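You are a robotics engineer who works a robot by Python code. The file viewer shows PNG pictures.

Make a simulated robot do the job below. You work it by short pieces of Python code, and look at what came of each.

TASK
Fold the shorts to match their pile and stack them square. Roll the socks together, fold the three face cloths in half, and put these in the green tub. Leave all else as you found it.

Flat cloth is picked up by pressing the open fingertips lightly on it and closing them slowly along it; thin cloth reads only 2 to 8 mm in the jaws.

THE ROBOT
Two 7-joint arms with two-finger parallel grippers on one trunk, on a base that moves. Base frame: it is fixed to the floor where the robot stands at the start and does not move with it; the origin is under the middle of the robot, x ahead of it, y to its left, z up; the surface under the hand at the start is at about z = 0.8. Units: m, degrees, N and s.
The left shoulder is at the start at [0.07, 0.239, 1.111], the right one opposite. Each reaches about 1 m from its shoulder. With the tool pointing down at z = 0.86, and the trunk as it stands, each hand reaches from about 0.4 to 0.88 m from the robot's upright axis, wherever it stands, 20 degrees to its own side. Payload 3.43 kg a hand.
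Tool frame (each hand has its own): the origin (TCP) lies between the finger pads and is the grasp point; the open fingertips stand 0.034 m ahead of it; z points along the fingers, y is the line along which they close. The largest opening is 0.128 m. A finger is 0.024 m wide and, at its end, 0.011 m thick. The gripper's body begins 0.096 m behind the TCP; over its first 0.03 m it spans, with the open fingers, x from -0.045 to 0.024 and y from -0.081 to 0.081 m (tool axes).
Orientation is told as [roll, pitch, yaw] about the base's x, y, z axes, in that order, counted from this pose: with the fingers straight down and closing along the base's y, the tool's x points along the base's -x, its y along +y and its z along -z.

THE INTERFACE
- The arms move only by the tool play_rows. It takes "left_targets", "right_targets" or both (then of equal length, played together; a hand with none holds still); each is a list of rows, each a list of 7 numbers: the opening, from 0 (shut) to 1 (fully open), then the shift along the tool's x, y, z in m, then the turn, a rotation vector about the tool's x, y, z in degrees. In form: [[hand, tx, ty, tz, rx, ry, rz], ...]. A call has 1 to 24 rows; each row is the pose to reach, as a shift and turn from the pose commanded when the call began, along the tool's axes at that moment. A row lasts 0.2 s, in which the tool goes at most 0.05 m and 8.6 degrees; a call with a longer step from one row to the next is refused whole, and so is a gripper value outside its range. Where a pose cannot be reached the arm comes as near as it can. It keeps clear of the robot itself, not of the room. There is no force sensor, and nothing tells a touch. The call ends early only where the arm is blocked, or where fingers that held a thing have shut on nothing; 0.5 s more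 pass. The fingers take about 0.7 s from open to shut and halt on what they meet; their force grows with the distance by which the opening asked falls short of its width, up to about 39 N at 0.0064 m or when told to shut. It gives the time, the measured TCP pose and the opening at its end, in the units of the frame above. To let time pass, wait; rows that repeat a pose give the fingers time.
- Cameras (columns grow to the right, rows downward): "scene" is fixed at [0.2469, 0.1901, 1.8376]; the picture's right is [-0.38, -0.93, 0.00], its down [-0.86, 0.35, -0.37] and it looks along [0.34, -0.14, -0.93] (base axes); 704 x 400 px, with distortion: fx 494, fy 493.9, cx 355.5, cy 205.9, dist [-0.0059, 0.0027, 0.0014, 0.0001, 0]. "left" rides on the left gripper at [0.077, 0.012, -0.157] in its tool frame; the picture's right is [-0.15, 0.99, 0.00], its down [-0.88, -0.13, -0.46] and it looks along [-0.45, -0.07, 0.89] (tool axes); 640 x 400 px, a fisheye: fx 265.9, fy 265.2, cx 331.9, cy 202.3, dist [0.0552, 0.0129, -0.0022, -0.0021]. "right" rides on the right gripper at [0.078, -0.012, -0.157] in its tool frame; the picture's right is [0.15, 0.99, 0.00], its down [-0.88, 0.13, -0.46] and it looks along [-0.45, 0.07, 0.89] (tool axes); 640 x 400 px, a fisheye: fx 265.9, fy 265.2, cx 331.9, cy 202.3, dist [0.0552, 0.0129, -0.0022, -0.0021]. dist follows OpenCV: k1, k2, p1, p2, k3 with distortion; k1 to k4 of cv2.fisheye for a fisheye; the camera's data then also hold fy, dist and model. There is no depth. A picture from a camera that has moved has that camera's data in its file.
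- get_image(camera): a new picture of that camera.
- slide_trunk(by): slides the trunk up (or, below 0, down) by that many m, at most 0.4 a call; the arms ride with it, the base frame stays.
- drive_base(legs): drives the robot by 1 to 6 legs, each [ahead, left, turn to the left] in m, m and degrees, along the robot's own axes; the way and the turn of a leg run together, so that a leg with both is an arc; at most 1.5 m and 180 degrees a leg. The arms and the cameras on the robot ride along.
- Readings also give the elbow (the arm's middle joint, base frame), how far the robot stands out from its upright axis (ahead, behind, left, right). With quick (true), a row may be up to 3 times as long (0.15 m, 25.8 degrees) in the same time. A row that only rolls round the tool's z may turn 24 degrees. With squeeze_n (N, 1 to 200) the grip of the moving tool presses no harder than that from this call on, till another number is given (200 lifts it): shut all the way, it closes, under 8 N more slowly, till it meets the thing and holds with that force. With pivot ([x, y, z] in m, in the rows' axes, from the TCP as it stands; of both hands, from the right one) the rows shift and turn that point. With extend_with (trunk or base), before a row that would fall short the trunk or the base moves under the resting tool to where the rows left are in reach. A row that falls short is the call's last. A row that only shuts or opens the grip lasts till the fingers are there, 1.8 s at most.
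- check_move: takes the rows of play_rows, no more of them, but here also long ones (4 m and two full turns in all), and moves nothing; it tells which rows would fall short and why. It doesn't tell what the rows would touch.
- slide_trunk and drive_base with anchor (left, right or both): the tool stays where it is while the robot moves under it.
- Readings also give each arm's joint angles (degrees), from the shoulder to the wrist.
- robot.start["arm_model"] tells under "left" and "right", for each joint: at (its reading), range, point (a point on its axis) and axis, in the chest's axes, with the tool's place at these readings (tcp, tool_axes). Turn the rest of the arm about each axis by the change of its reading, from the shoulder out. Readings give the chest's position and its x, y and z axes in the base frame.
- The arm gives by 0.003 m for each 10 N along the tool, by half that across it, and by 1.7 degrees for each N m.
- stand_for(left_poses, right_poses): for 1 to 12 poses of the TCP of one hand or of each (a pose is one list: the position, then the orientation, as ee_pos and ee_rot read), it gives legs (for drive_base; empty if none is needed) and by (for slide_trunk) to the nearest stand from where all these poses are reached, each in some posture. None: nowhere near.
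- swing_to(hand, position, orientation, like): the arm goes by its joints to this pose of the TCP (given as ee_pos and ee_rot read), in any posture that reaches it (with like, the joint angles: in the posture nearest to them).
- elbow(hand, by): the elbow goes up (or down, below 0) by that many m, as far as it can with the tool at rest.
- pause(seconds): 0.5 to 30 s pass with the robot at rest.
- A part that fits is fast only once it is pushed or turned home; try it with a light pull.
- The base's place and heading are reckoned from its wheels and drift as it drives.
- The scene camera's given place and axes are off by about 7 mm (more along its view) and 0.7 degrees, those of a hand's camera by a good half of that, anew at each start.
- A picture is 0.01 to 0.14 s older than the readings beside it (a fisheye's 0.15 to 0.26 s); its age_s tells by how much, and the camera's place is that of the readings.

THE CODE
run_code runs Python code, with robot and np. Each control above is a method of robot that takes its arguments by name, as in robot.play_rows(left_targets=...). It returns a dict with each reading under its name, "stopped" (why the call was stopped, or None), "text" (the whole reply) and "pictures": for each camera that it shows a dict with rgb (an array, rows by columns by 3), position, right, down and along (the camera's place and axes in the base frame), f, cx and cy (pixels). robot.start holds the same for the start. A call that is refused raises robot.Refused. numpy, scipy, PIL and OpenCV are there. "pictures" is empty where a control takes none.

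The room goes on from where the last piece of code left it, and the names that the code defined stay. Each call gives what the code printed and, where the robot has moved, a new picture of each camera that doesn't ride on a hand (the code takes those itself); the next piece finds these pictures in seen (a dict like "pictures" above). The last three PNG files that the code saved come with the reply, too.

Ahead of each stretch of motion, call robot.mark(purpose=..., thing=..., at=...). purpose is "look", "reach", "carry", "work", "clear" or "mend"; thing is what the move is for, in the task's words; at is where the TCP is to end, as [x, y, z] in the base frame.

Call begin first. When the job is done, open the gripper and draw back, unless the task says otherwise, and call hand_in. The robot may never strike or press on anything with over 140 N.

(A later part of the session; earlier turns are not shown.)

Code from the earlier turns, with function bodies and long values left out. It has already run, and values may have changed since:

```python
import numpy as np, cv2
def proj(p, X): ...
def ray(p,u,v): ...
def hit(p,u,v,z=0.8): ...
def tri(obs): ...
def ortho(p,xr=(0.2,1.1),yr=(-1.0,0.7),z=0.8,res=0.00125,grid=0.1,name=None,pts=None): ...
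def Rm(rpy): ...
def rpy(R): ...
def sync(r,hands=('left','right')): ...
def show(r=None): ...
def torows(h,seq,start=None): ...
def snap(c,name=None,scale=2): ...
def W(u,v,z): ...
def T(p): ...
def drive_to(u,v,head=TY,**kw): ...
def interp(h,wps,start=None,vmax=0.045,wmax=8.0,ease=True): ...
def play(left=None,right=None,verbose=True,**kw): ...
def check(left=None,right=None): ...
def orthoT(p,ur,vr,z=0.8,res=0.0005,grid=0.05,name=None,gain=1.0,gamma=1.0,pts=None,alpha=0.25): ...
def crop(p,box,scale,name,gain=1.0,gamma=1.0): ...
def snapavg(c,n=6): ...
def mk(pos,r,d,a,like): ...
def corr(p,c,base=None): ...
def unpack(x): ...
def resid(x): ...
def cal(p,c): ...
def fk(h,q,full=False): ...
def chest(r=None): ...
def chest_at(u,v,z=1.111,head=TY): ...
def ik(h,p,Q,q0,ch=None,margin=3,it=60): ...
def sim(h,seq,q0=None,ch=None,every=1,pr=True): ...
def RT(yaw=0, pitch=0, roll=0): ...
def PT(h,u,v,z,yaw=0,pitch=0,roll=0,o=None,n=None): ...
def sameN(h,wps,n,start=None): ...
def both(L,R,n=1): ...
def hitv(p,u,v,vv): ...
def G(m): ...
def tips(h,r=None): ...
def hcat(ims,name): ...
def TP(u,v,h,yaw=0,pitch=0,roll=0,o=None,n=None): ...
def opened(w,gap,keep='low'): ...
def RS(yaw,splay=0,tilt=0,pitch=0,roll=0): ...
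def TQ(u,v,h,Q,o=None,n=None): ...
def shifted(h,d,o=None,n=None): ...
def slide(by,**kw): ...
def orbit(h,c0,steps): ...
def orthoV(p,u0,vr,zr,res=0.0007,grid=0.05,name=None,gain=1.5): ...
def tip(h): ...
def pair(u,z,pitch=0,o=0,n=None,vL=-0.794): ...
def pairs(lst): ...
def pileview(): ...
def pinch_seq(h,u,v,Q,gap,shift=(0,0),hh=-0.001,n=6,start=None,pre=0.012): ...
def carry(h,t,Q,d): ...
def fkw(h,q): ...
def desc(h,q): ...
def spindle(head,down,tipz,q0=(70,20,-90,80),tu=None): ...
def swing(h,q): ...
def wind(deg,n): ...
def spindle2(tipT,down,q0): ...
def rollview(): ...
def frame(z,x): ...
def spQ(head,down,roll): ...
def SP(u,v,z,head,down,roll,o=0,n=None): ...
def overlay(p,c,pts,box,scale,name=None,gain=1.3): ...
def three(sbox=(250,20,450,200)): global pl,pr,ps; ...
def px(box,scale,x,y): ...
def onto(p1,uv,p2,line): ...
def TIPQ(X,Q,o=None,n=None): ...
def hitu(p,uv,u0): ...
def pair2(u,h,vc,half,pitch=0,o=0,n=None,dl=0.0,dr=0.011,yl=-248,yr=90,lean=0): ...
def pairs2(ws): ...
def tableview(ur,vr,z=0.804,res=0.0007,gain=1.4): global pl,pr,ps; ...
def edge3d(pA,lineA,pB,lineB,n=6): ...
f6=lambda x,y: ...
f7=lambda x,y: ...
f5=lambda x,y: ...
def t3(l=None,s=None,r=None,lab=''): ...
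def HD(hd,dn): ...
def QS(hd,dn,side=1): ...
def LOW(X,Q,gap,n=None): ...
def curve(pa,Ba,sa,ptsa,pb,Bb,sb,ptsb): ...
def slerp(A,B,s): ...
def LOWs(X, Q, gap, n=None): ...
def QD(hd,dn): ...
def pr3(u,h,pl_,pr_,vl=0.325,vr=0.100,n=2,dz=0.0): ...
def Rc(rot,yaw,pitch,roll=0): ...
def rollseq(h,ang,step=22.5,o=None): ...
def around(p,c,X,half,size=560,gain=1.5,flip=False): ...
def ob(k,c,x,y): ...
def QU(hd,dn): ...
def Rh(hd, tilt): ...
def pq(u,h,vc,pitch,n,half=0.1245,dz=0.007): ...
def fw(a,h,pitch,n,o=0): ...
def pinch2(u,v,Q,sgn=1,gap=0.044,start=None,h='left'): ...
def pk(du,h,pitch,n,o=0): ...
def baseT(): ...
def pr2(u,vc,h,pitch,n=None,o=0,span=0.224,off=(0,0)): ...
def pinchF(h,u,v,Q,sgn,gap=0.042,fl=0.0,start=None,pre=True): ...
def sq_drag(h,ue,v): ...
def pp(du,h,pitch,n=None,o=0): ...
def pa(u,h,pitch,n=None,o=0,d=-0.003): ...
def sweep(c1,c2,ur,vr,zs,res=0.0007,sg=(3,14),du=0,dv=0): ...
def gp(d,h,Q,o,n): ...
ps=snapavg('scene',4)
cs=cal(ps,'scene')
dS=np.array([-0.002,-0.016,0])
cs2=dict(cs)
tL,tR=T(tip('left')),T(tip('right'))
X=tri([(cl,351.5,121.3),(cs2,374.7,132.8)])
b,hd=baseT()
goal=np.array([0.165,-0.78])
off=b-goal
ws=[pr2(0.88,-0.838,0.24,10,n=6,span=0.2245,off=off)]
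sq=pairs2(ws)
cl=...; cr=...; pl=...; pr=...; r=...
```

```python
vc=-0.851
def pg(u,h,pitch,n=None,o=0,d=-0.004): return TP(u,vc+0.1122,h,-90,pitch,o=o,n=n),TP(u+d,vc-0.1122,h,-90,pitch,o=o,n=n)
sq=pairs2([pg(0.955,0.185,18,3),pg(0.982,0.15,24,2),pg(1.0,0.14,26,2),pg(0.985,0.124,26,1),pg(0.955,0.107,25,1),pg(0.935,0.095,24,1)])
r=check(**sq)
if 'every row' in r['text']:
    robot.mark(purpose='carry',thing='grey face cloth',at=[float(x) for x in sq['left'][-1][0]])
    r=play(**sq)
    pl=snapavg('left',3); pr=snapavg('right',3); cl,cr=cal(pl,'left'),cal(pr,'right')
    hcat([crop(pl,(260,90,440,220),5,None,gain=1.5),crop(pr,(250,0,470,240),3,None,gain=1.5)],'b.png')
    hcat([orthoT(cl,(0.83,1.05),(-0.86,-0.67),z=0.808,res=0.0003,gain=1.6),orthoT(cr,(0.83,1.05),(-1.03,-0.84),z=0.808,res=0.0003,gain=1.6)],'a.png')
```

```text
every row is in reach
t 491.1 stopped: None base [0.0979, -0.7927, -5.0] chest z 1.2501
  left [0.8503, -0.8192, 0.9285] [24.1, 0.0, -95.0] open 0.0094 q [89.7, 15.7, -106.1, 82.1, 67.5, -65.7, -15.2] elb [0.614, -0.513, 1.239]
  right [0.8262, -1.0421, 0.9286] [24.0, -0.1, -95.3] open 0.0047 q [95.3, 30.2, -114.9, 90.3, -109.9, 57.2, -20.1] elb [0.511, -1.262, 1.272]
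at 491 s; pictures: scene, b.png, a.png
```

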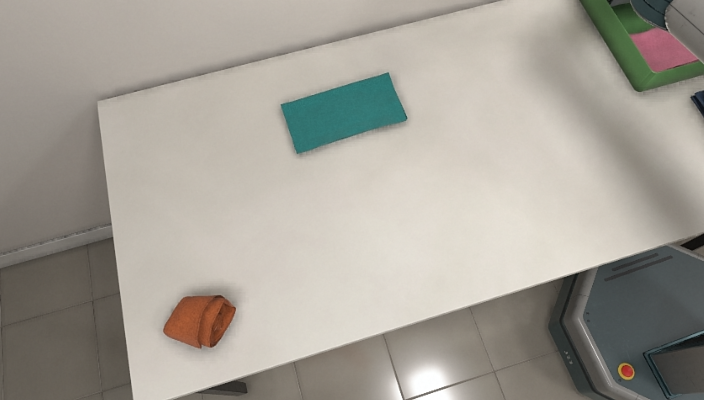

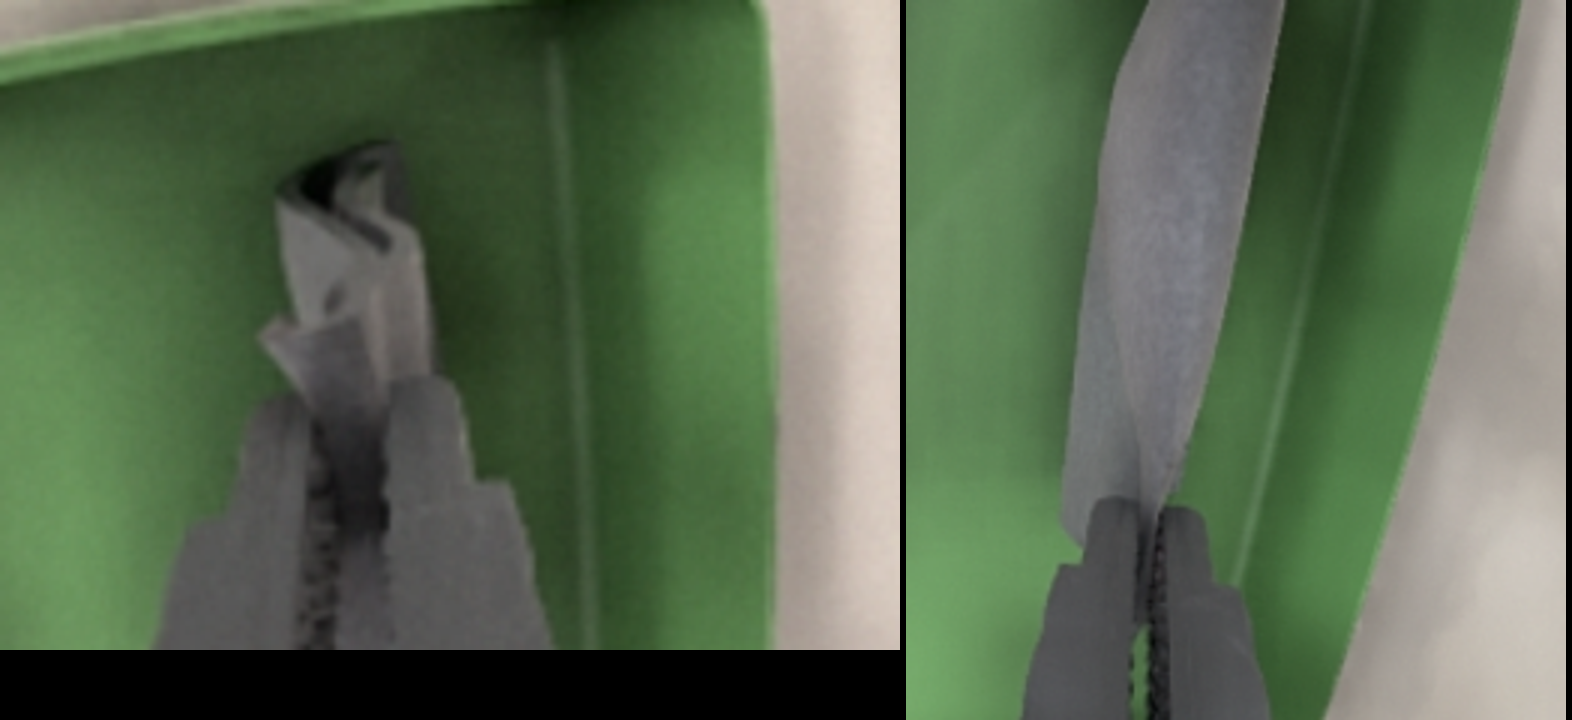

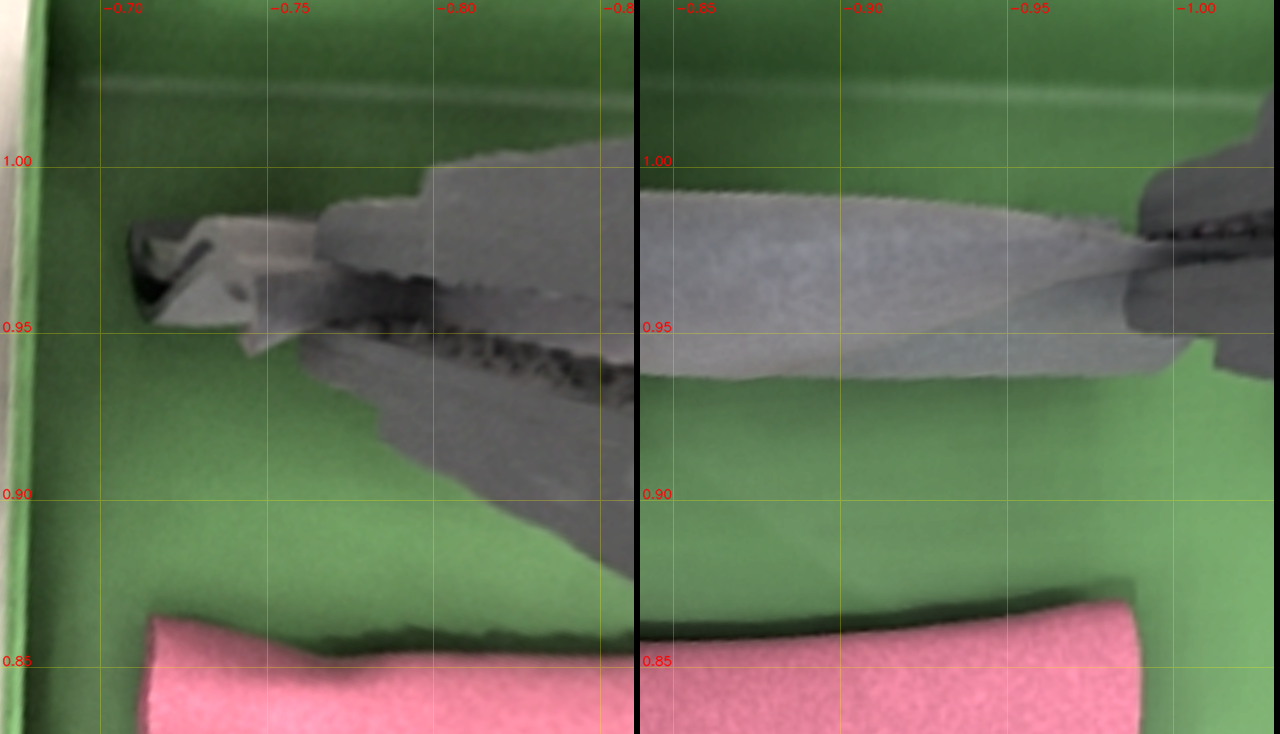

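```python
sq=pairs2([pg(0.915,0.08,22,2),pg(0.897,0.06,20,2)])
r=check(**sq)
def look2(ur=(0.83,1.05)):
    global pl,pr,cl,cr
    pl=snapavg('left',3); pr=snapavg('right',3); cl,cr=cal(pl,'left'),cal(pr,'right')
    hcat([crop(pl,(260,90,460,220),4.5,None,gain=1.6),crop(pr,(250,0,490,240),3,None,gain=1.5)],'b.png')
    hcat([orthoT(cl,ur,(-0.86,-0.67),z=0.81,res=0.0003,gain=1.7),orthoT(cr,ur,(-1.03,-0.84),z=0.81,res=0.0003,gain=1.6)],'a.png')
if 'every row' in r['text']:
    robot.mark(purpose='carry',thing='grey face cloth',at=[float(x) for x in sq['left'][-1][0]])
    r=play(**sq); look2()
```

```text
every row is in reach
t 492.8 stopped: None base [0.0979, -0.7927, -5.0] chest z 1.2501
  left [0.8143, -0.8155, 0.8941] [19.8, -0.2, -95.1] open 0.0094 q [87.1, 16.7, -106.3, 85.5, 68.1, -66.6, -13.4] elb [0.612, -0.506, 1.22]
  right [0.7906, -1.0395, 0.8944] [19.9, 0.0, -95.2] open 0.0047 q [93.0, 31.3, -115.5, 93.4, -109.8, 57.8, -18.5] elb [0.507, -1.2691, 1.256]
at 493 s; pictures: scene, b.png, a.png
```

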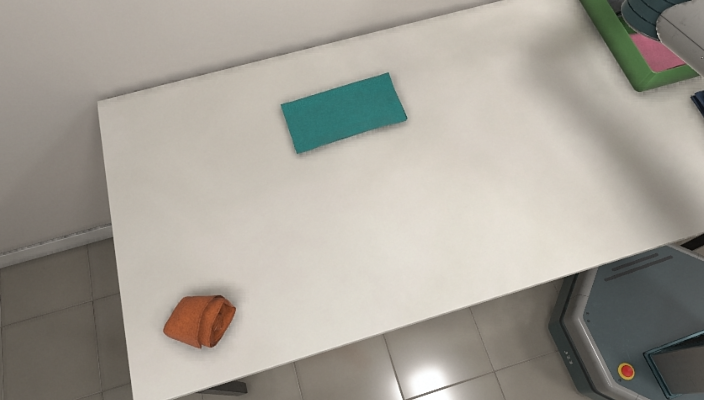

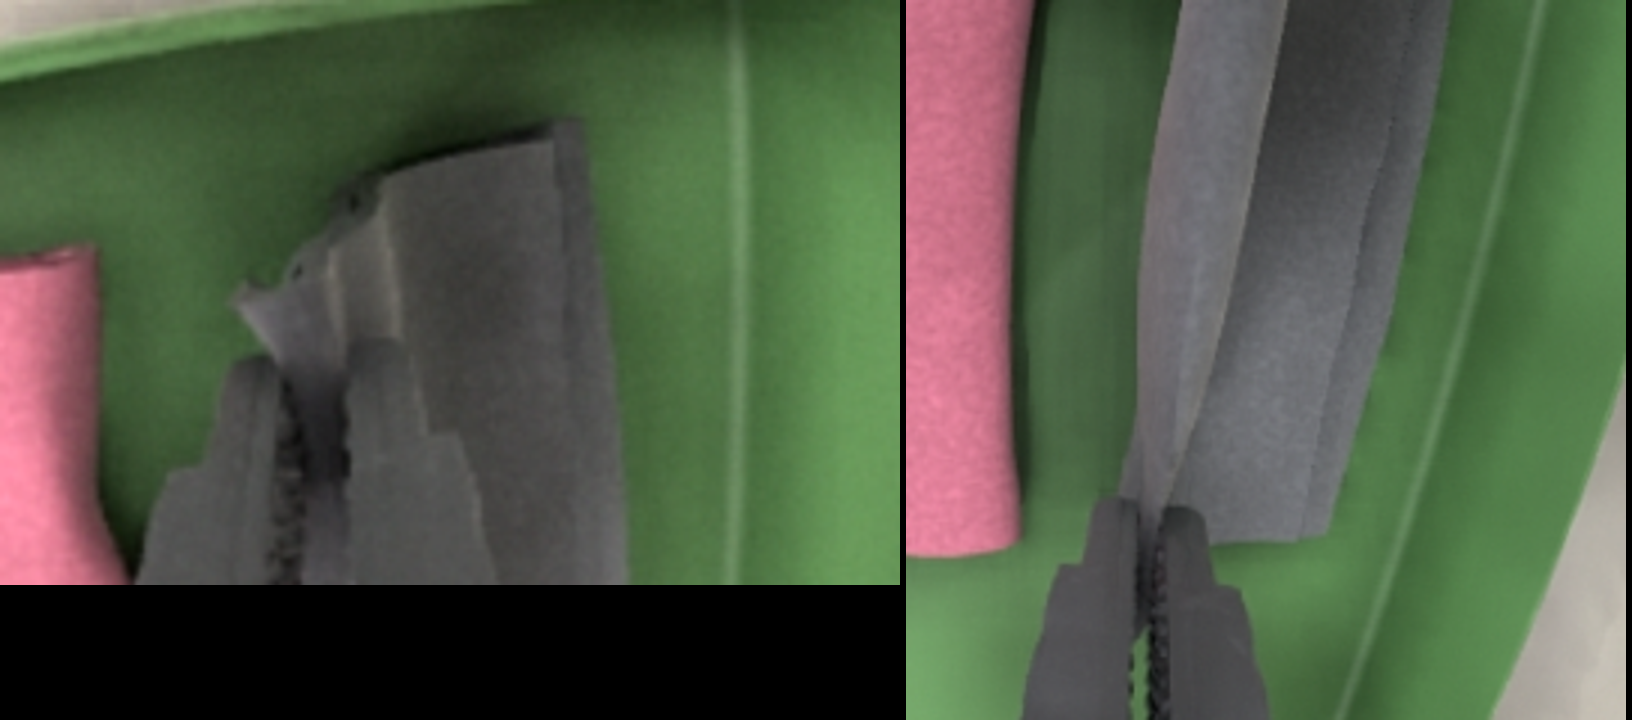

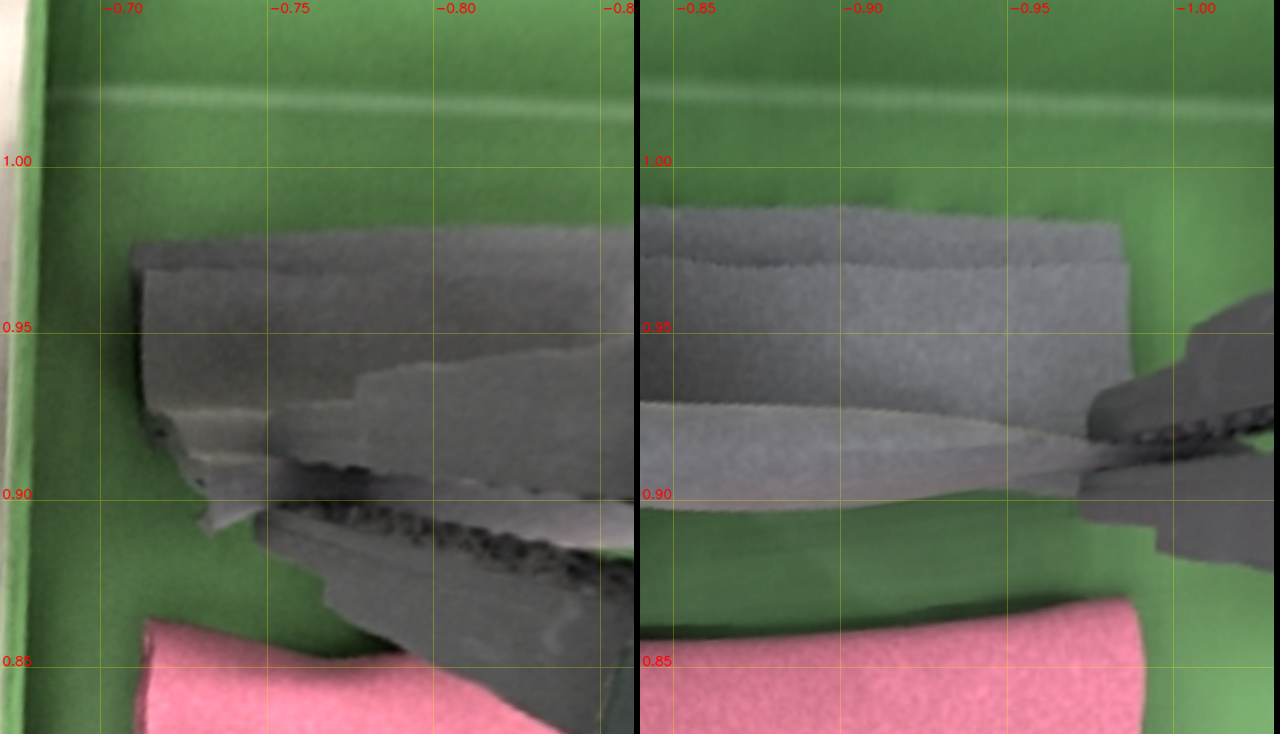

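```python
sq=pairs2([pg(0.897,0.04,18,2),pg(0.903,0.026,15,2),pg(0.916,0.019,10,2)])
r=check(**sq)
if 'every row' in r['text']:
    robot.mark(purpose='carry',thing='grey face cloth',at=[float(x) for x in sq['left'][-1][0]])
    r=play(**sq); look2()
```

```text
every row is in reach
t 494.5 stopped: None base [0.0979, -0.7927, -5.0] chest z 1.2546
  left [0.8388, -0.8183, 0.8551] [10.1, -0.1, -95.0] open 0.0094 q [82.5, 11.4, -104.2, 67.0, 79.9, -67.1, -30.1] elb [0.611, -0.546, 1.191]
  right [0.8149, -1.0408, 0.8565] [10.2, -0.1, -95.2] open 0.0047 q [88.2, 25.5, -114.0, 76.2, -94.9, 59.3, -35.3] elb [0.528, -1.231, 1.229]
at 495 s; pictures: scene, b.png, a.png
```

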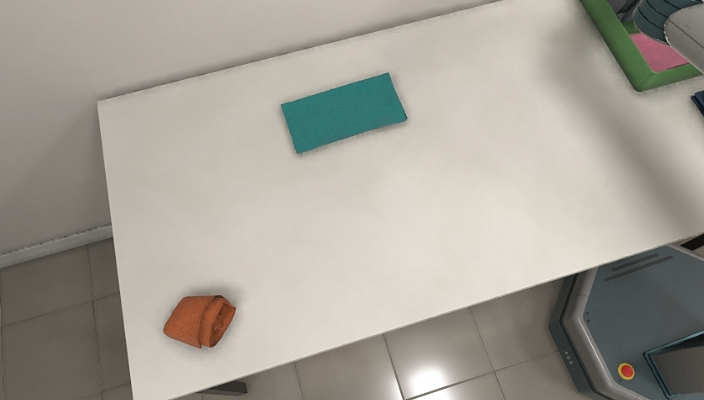

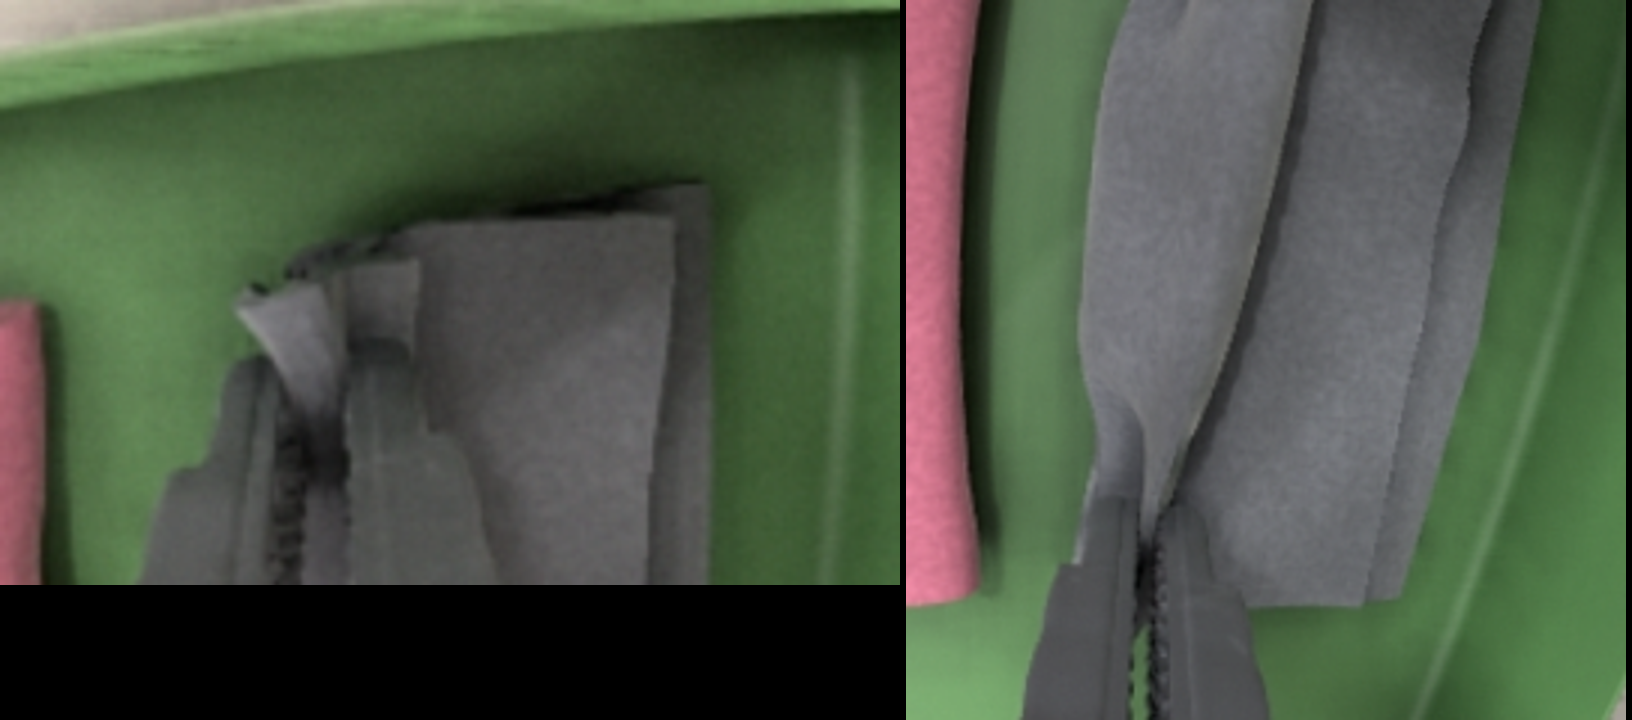

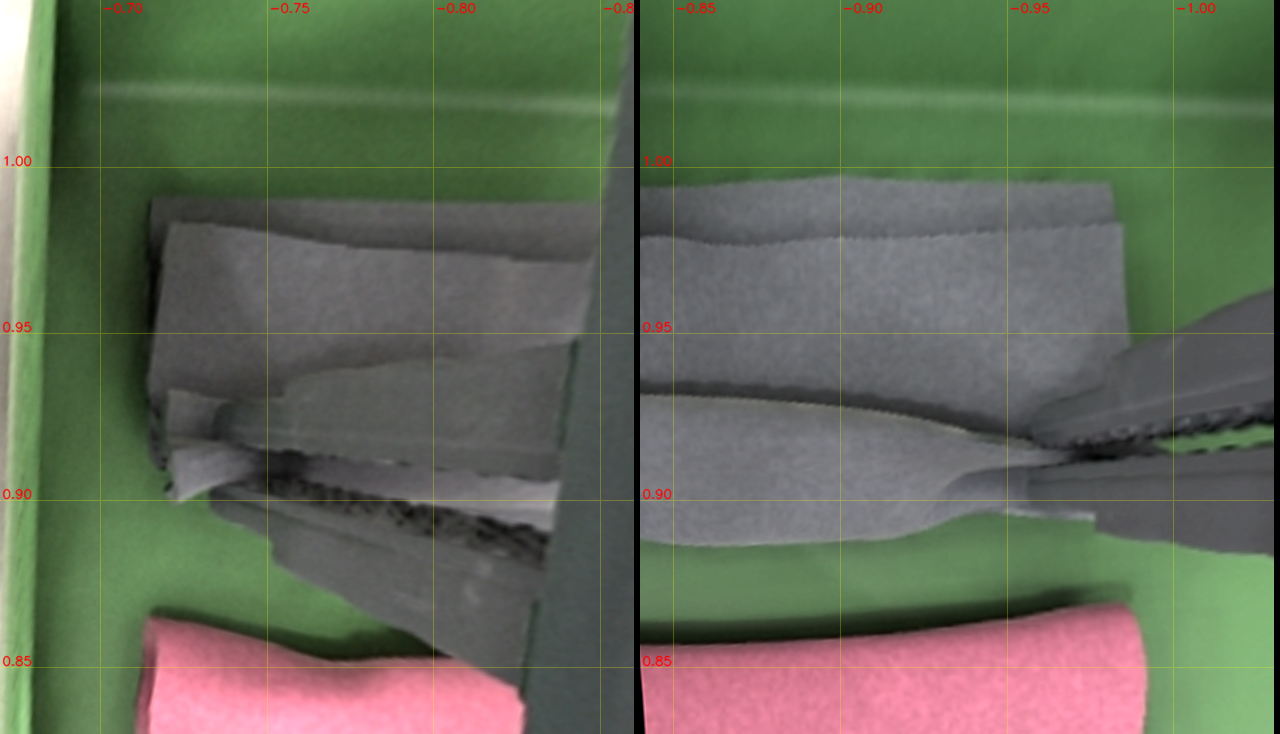

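```python
sq=pairs2([pg(0.897,0.022,8,2,d=0.0),pg(0.887,0.016,3,2,d=0.001)])
r=check(**sq)
if 'every row' in r['text']:
    robot.mark(purpose='carry',thing='grey face cloth',at=[float(x) for x in sq['left'][-1][0]])
    r=play(**sq); look2()
```

```text
every row is in reach
t 496.1 stopped: None base [0.0979, -0.7927, -5.0] chest z 1.2546
  left [0.8142, -0.8162, 0.8536] [3.0, -0.2, -95.2] open 0.0094 q [81.7, 11.2, -102.3, 65.8, 85.4, -71.9, -33.6] elb [0.611, -0.547, 1.187]
  right [0.7963, -1.0396, 0.8552] [3.3, 0.1, -95.2] open 0.0047 q [87.5, 25.0, -112.6, 73.8, -88.3, 64.3, -40.3] elb [0.529, -1.227, 1.225]
at 496 s; pictures: scene, b.png, a.png
```

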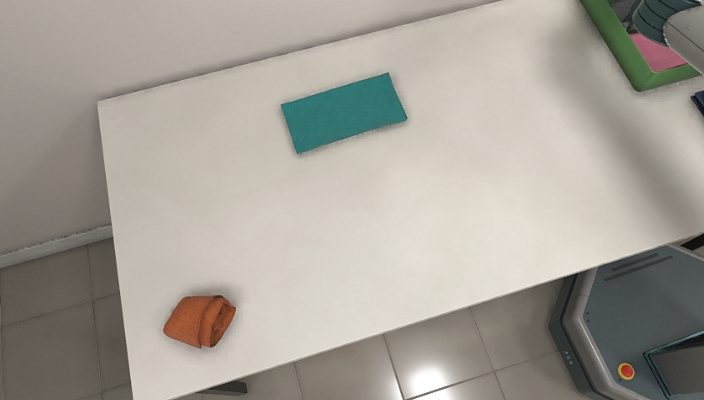

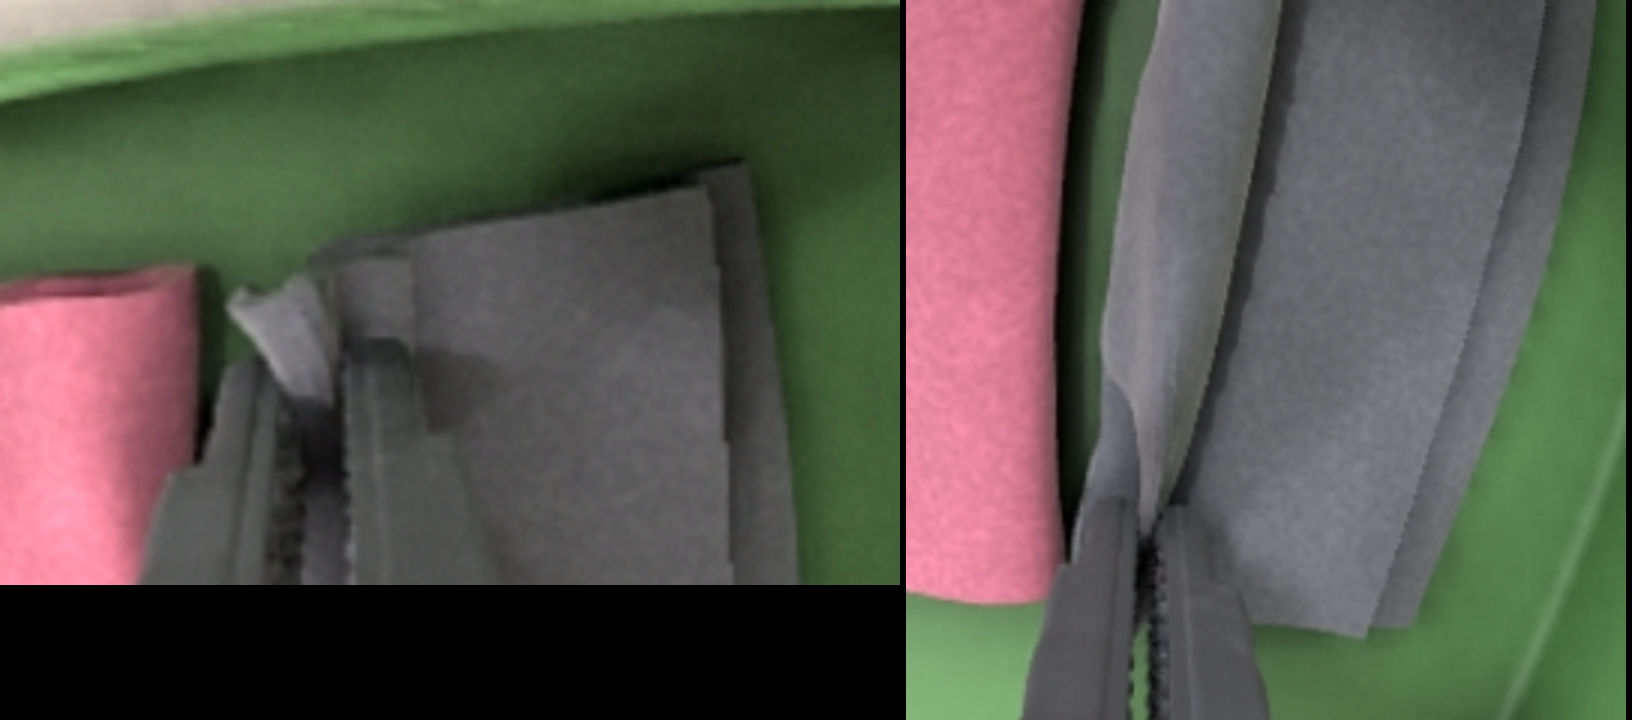

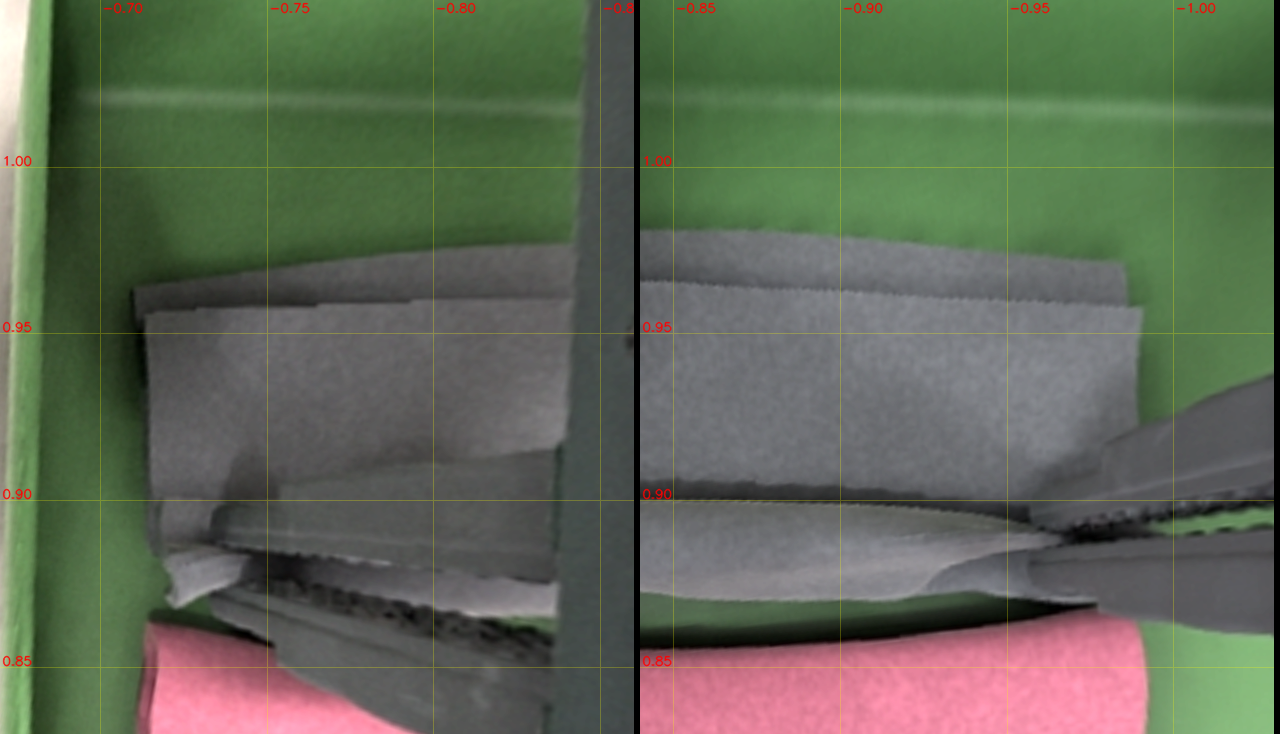

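```python
sq=pairs2([pg(0.94,0.016,12,4,d=-0.002),pg(0.938,0.04,14,2,d=-0.002),pg(0.936,0.064,16,2,d=-0.002)])
r=check(**sq)
if 'every row' in r['text']:
    robot.mark(purpose='mend',thing='grey face cloth',at=[float(x) for x in sq['left'][-1][0]])
    r=play(**sq); look2()
```

```text
every row is in reach
t 498.3 stopped: None base [0.0979, -0.7927, -5.0] chest z 1.2543
  left [0.8556, -0.8193, 0.8985] [15.8, 0.2, -95.1] open 0.0094 q [86.2, 12.7, -104.2, 71.3, 76.3, -66.9, -26.2] elb [0.614, -0.536, 1.218]
  right [0.8333, -1.0433, 0.8993] [15.7, -0.1, -95.1] open 0.0047 q [92.2, 26.7, -114.5, 79.7, -98.2, 58.1, -31.9] elb [0.524, -1.239, 1.257]
at 498 s; pictures: scene, b.png, a.png
```

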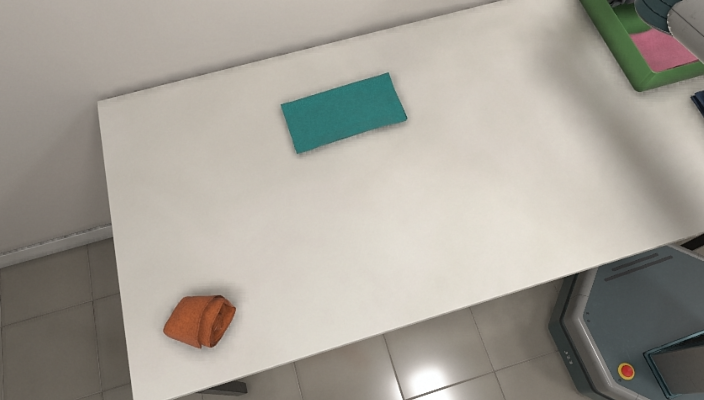

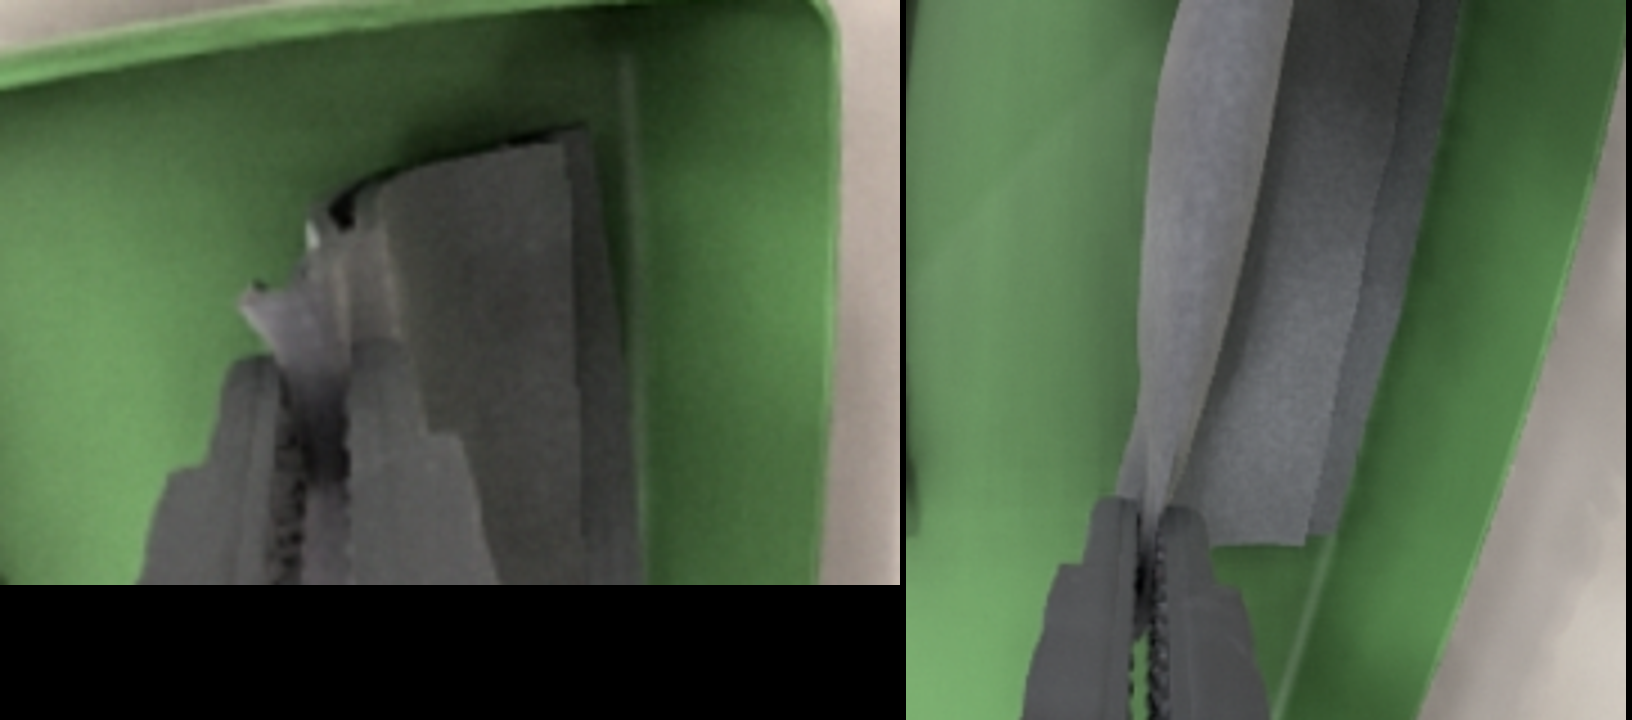

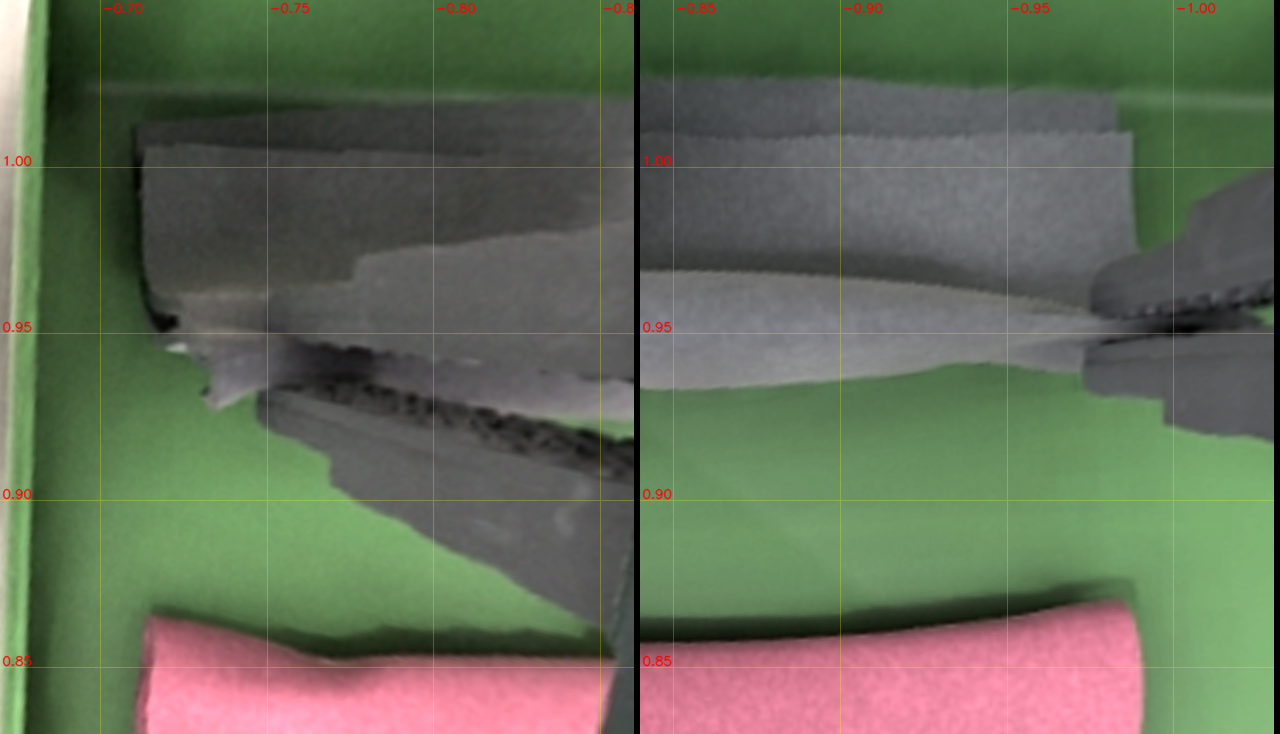

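```python
sq=pairs2([pg(0.919,0.046,22,2,d=0),pg(0.908,0.031,27,2,d=0),pg(0.901,0.020,30,2,d=0)])
r=check(**sq)
if 'every row' in r['text']:
    robot.mark(purpose='carry',thing='grey face cloth',at=[float(x) for x in sq['left'][-1][0]])
    r=play(**sq); look2()
```

```text
every row is in reach
t 500.2 stopped: None base [0.0979, -0.7927, -5.0] chest z 1.2565
  left [0.8125, -0.8161, 0.8516] [29.9, -0.2, -95.3] open 0.0094 q [82.7, 16.8, -110.5, 89.5, 49.6, -63.2, -0.6] elb [0.608, -0.504, 1.192]
  right [0.7924, -1.0395, 0.8517] [30.1, 0.0, -95.1] open 0.0047 q [87.4, 31.7, -118.0, 96.7, -131.4, 54.1, -3.5] elb [0.504, -1.272, 1.224]
at 500 s; pictures: scene, b.png, a.png
```

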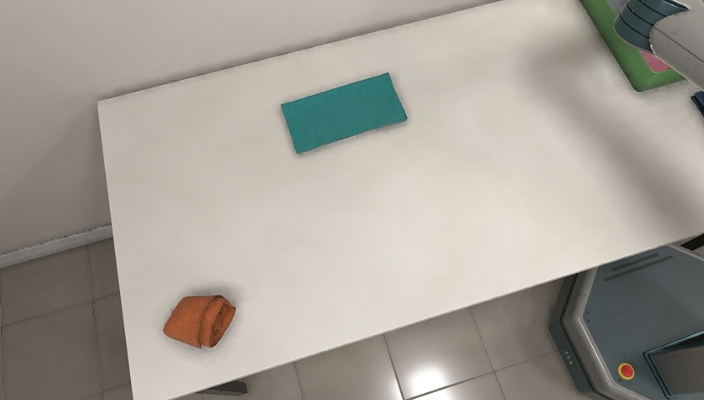

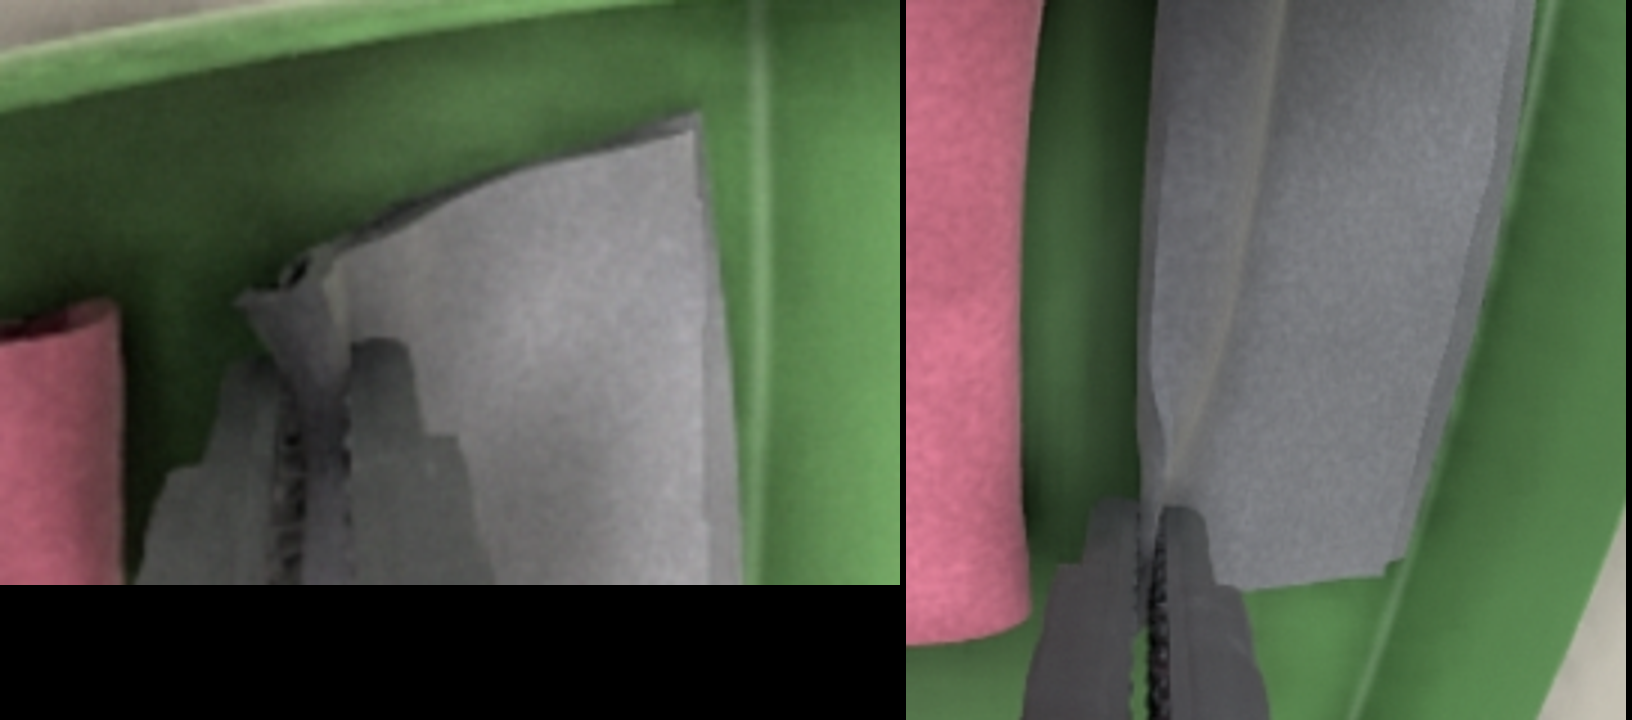

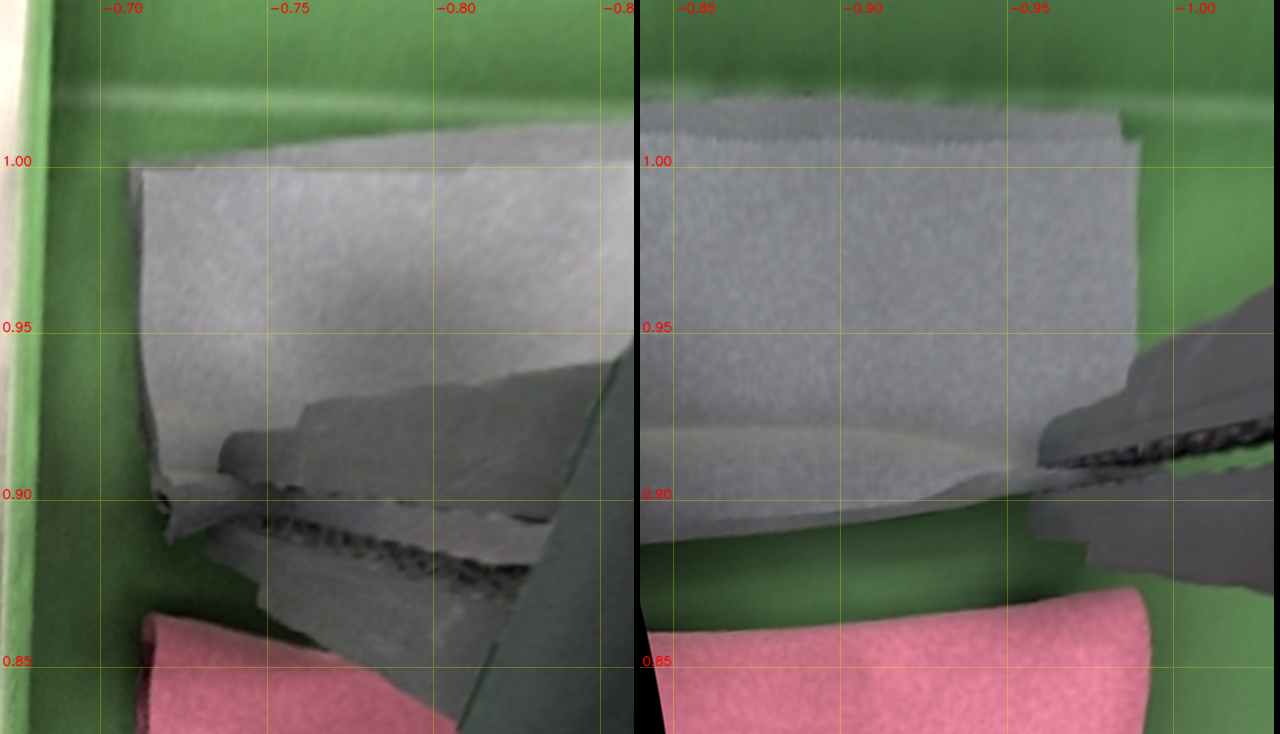

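```python
sq=pairs2([pg(0.902,0.017,24,1,d=0),pg(0.897,0.017,8,4,o=G(0.034),d=0.002),pg(0.897,0.03,6,2,o=G(0.036),d=0.002),pg(0.885,0.05,6,1,o=G(0.05),d=0.002)])
r=check(**sq)
if 'every row' in r['text']:
    robot.mark(purpose='clear',thing='grey face cloth',at=[float(x) for x in sq['left'][-1][0]])
    r=play(**sq); look2()
```

```text
every row is in reach
t 502.7 stopped: None base [0.0979, -0.7927, -5.0] chest z 1.254
  left [0.8102, -0.8153, 0.886] [6.0, -0.2, -95.2] open 0.05 q [86.4, 13.2, -105.4, 72.9, 85.7, -70.3, -28.4] elb [0.614, -0.532, 1.219]
  right [0.7924, -1.0391, 0.8862] [6.1, -0.2, -95.0] open 0.05 q [92.5, 26.4, -115.8, 80.0, -88.8, 62.4, -35.9] elb [0.525, -1.237, 1.258]
at 503 s; pictures: scene, b.png, a.png
```

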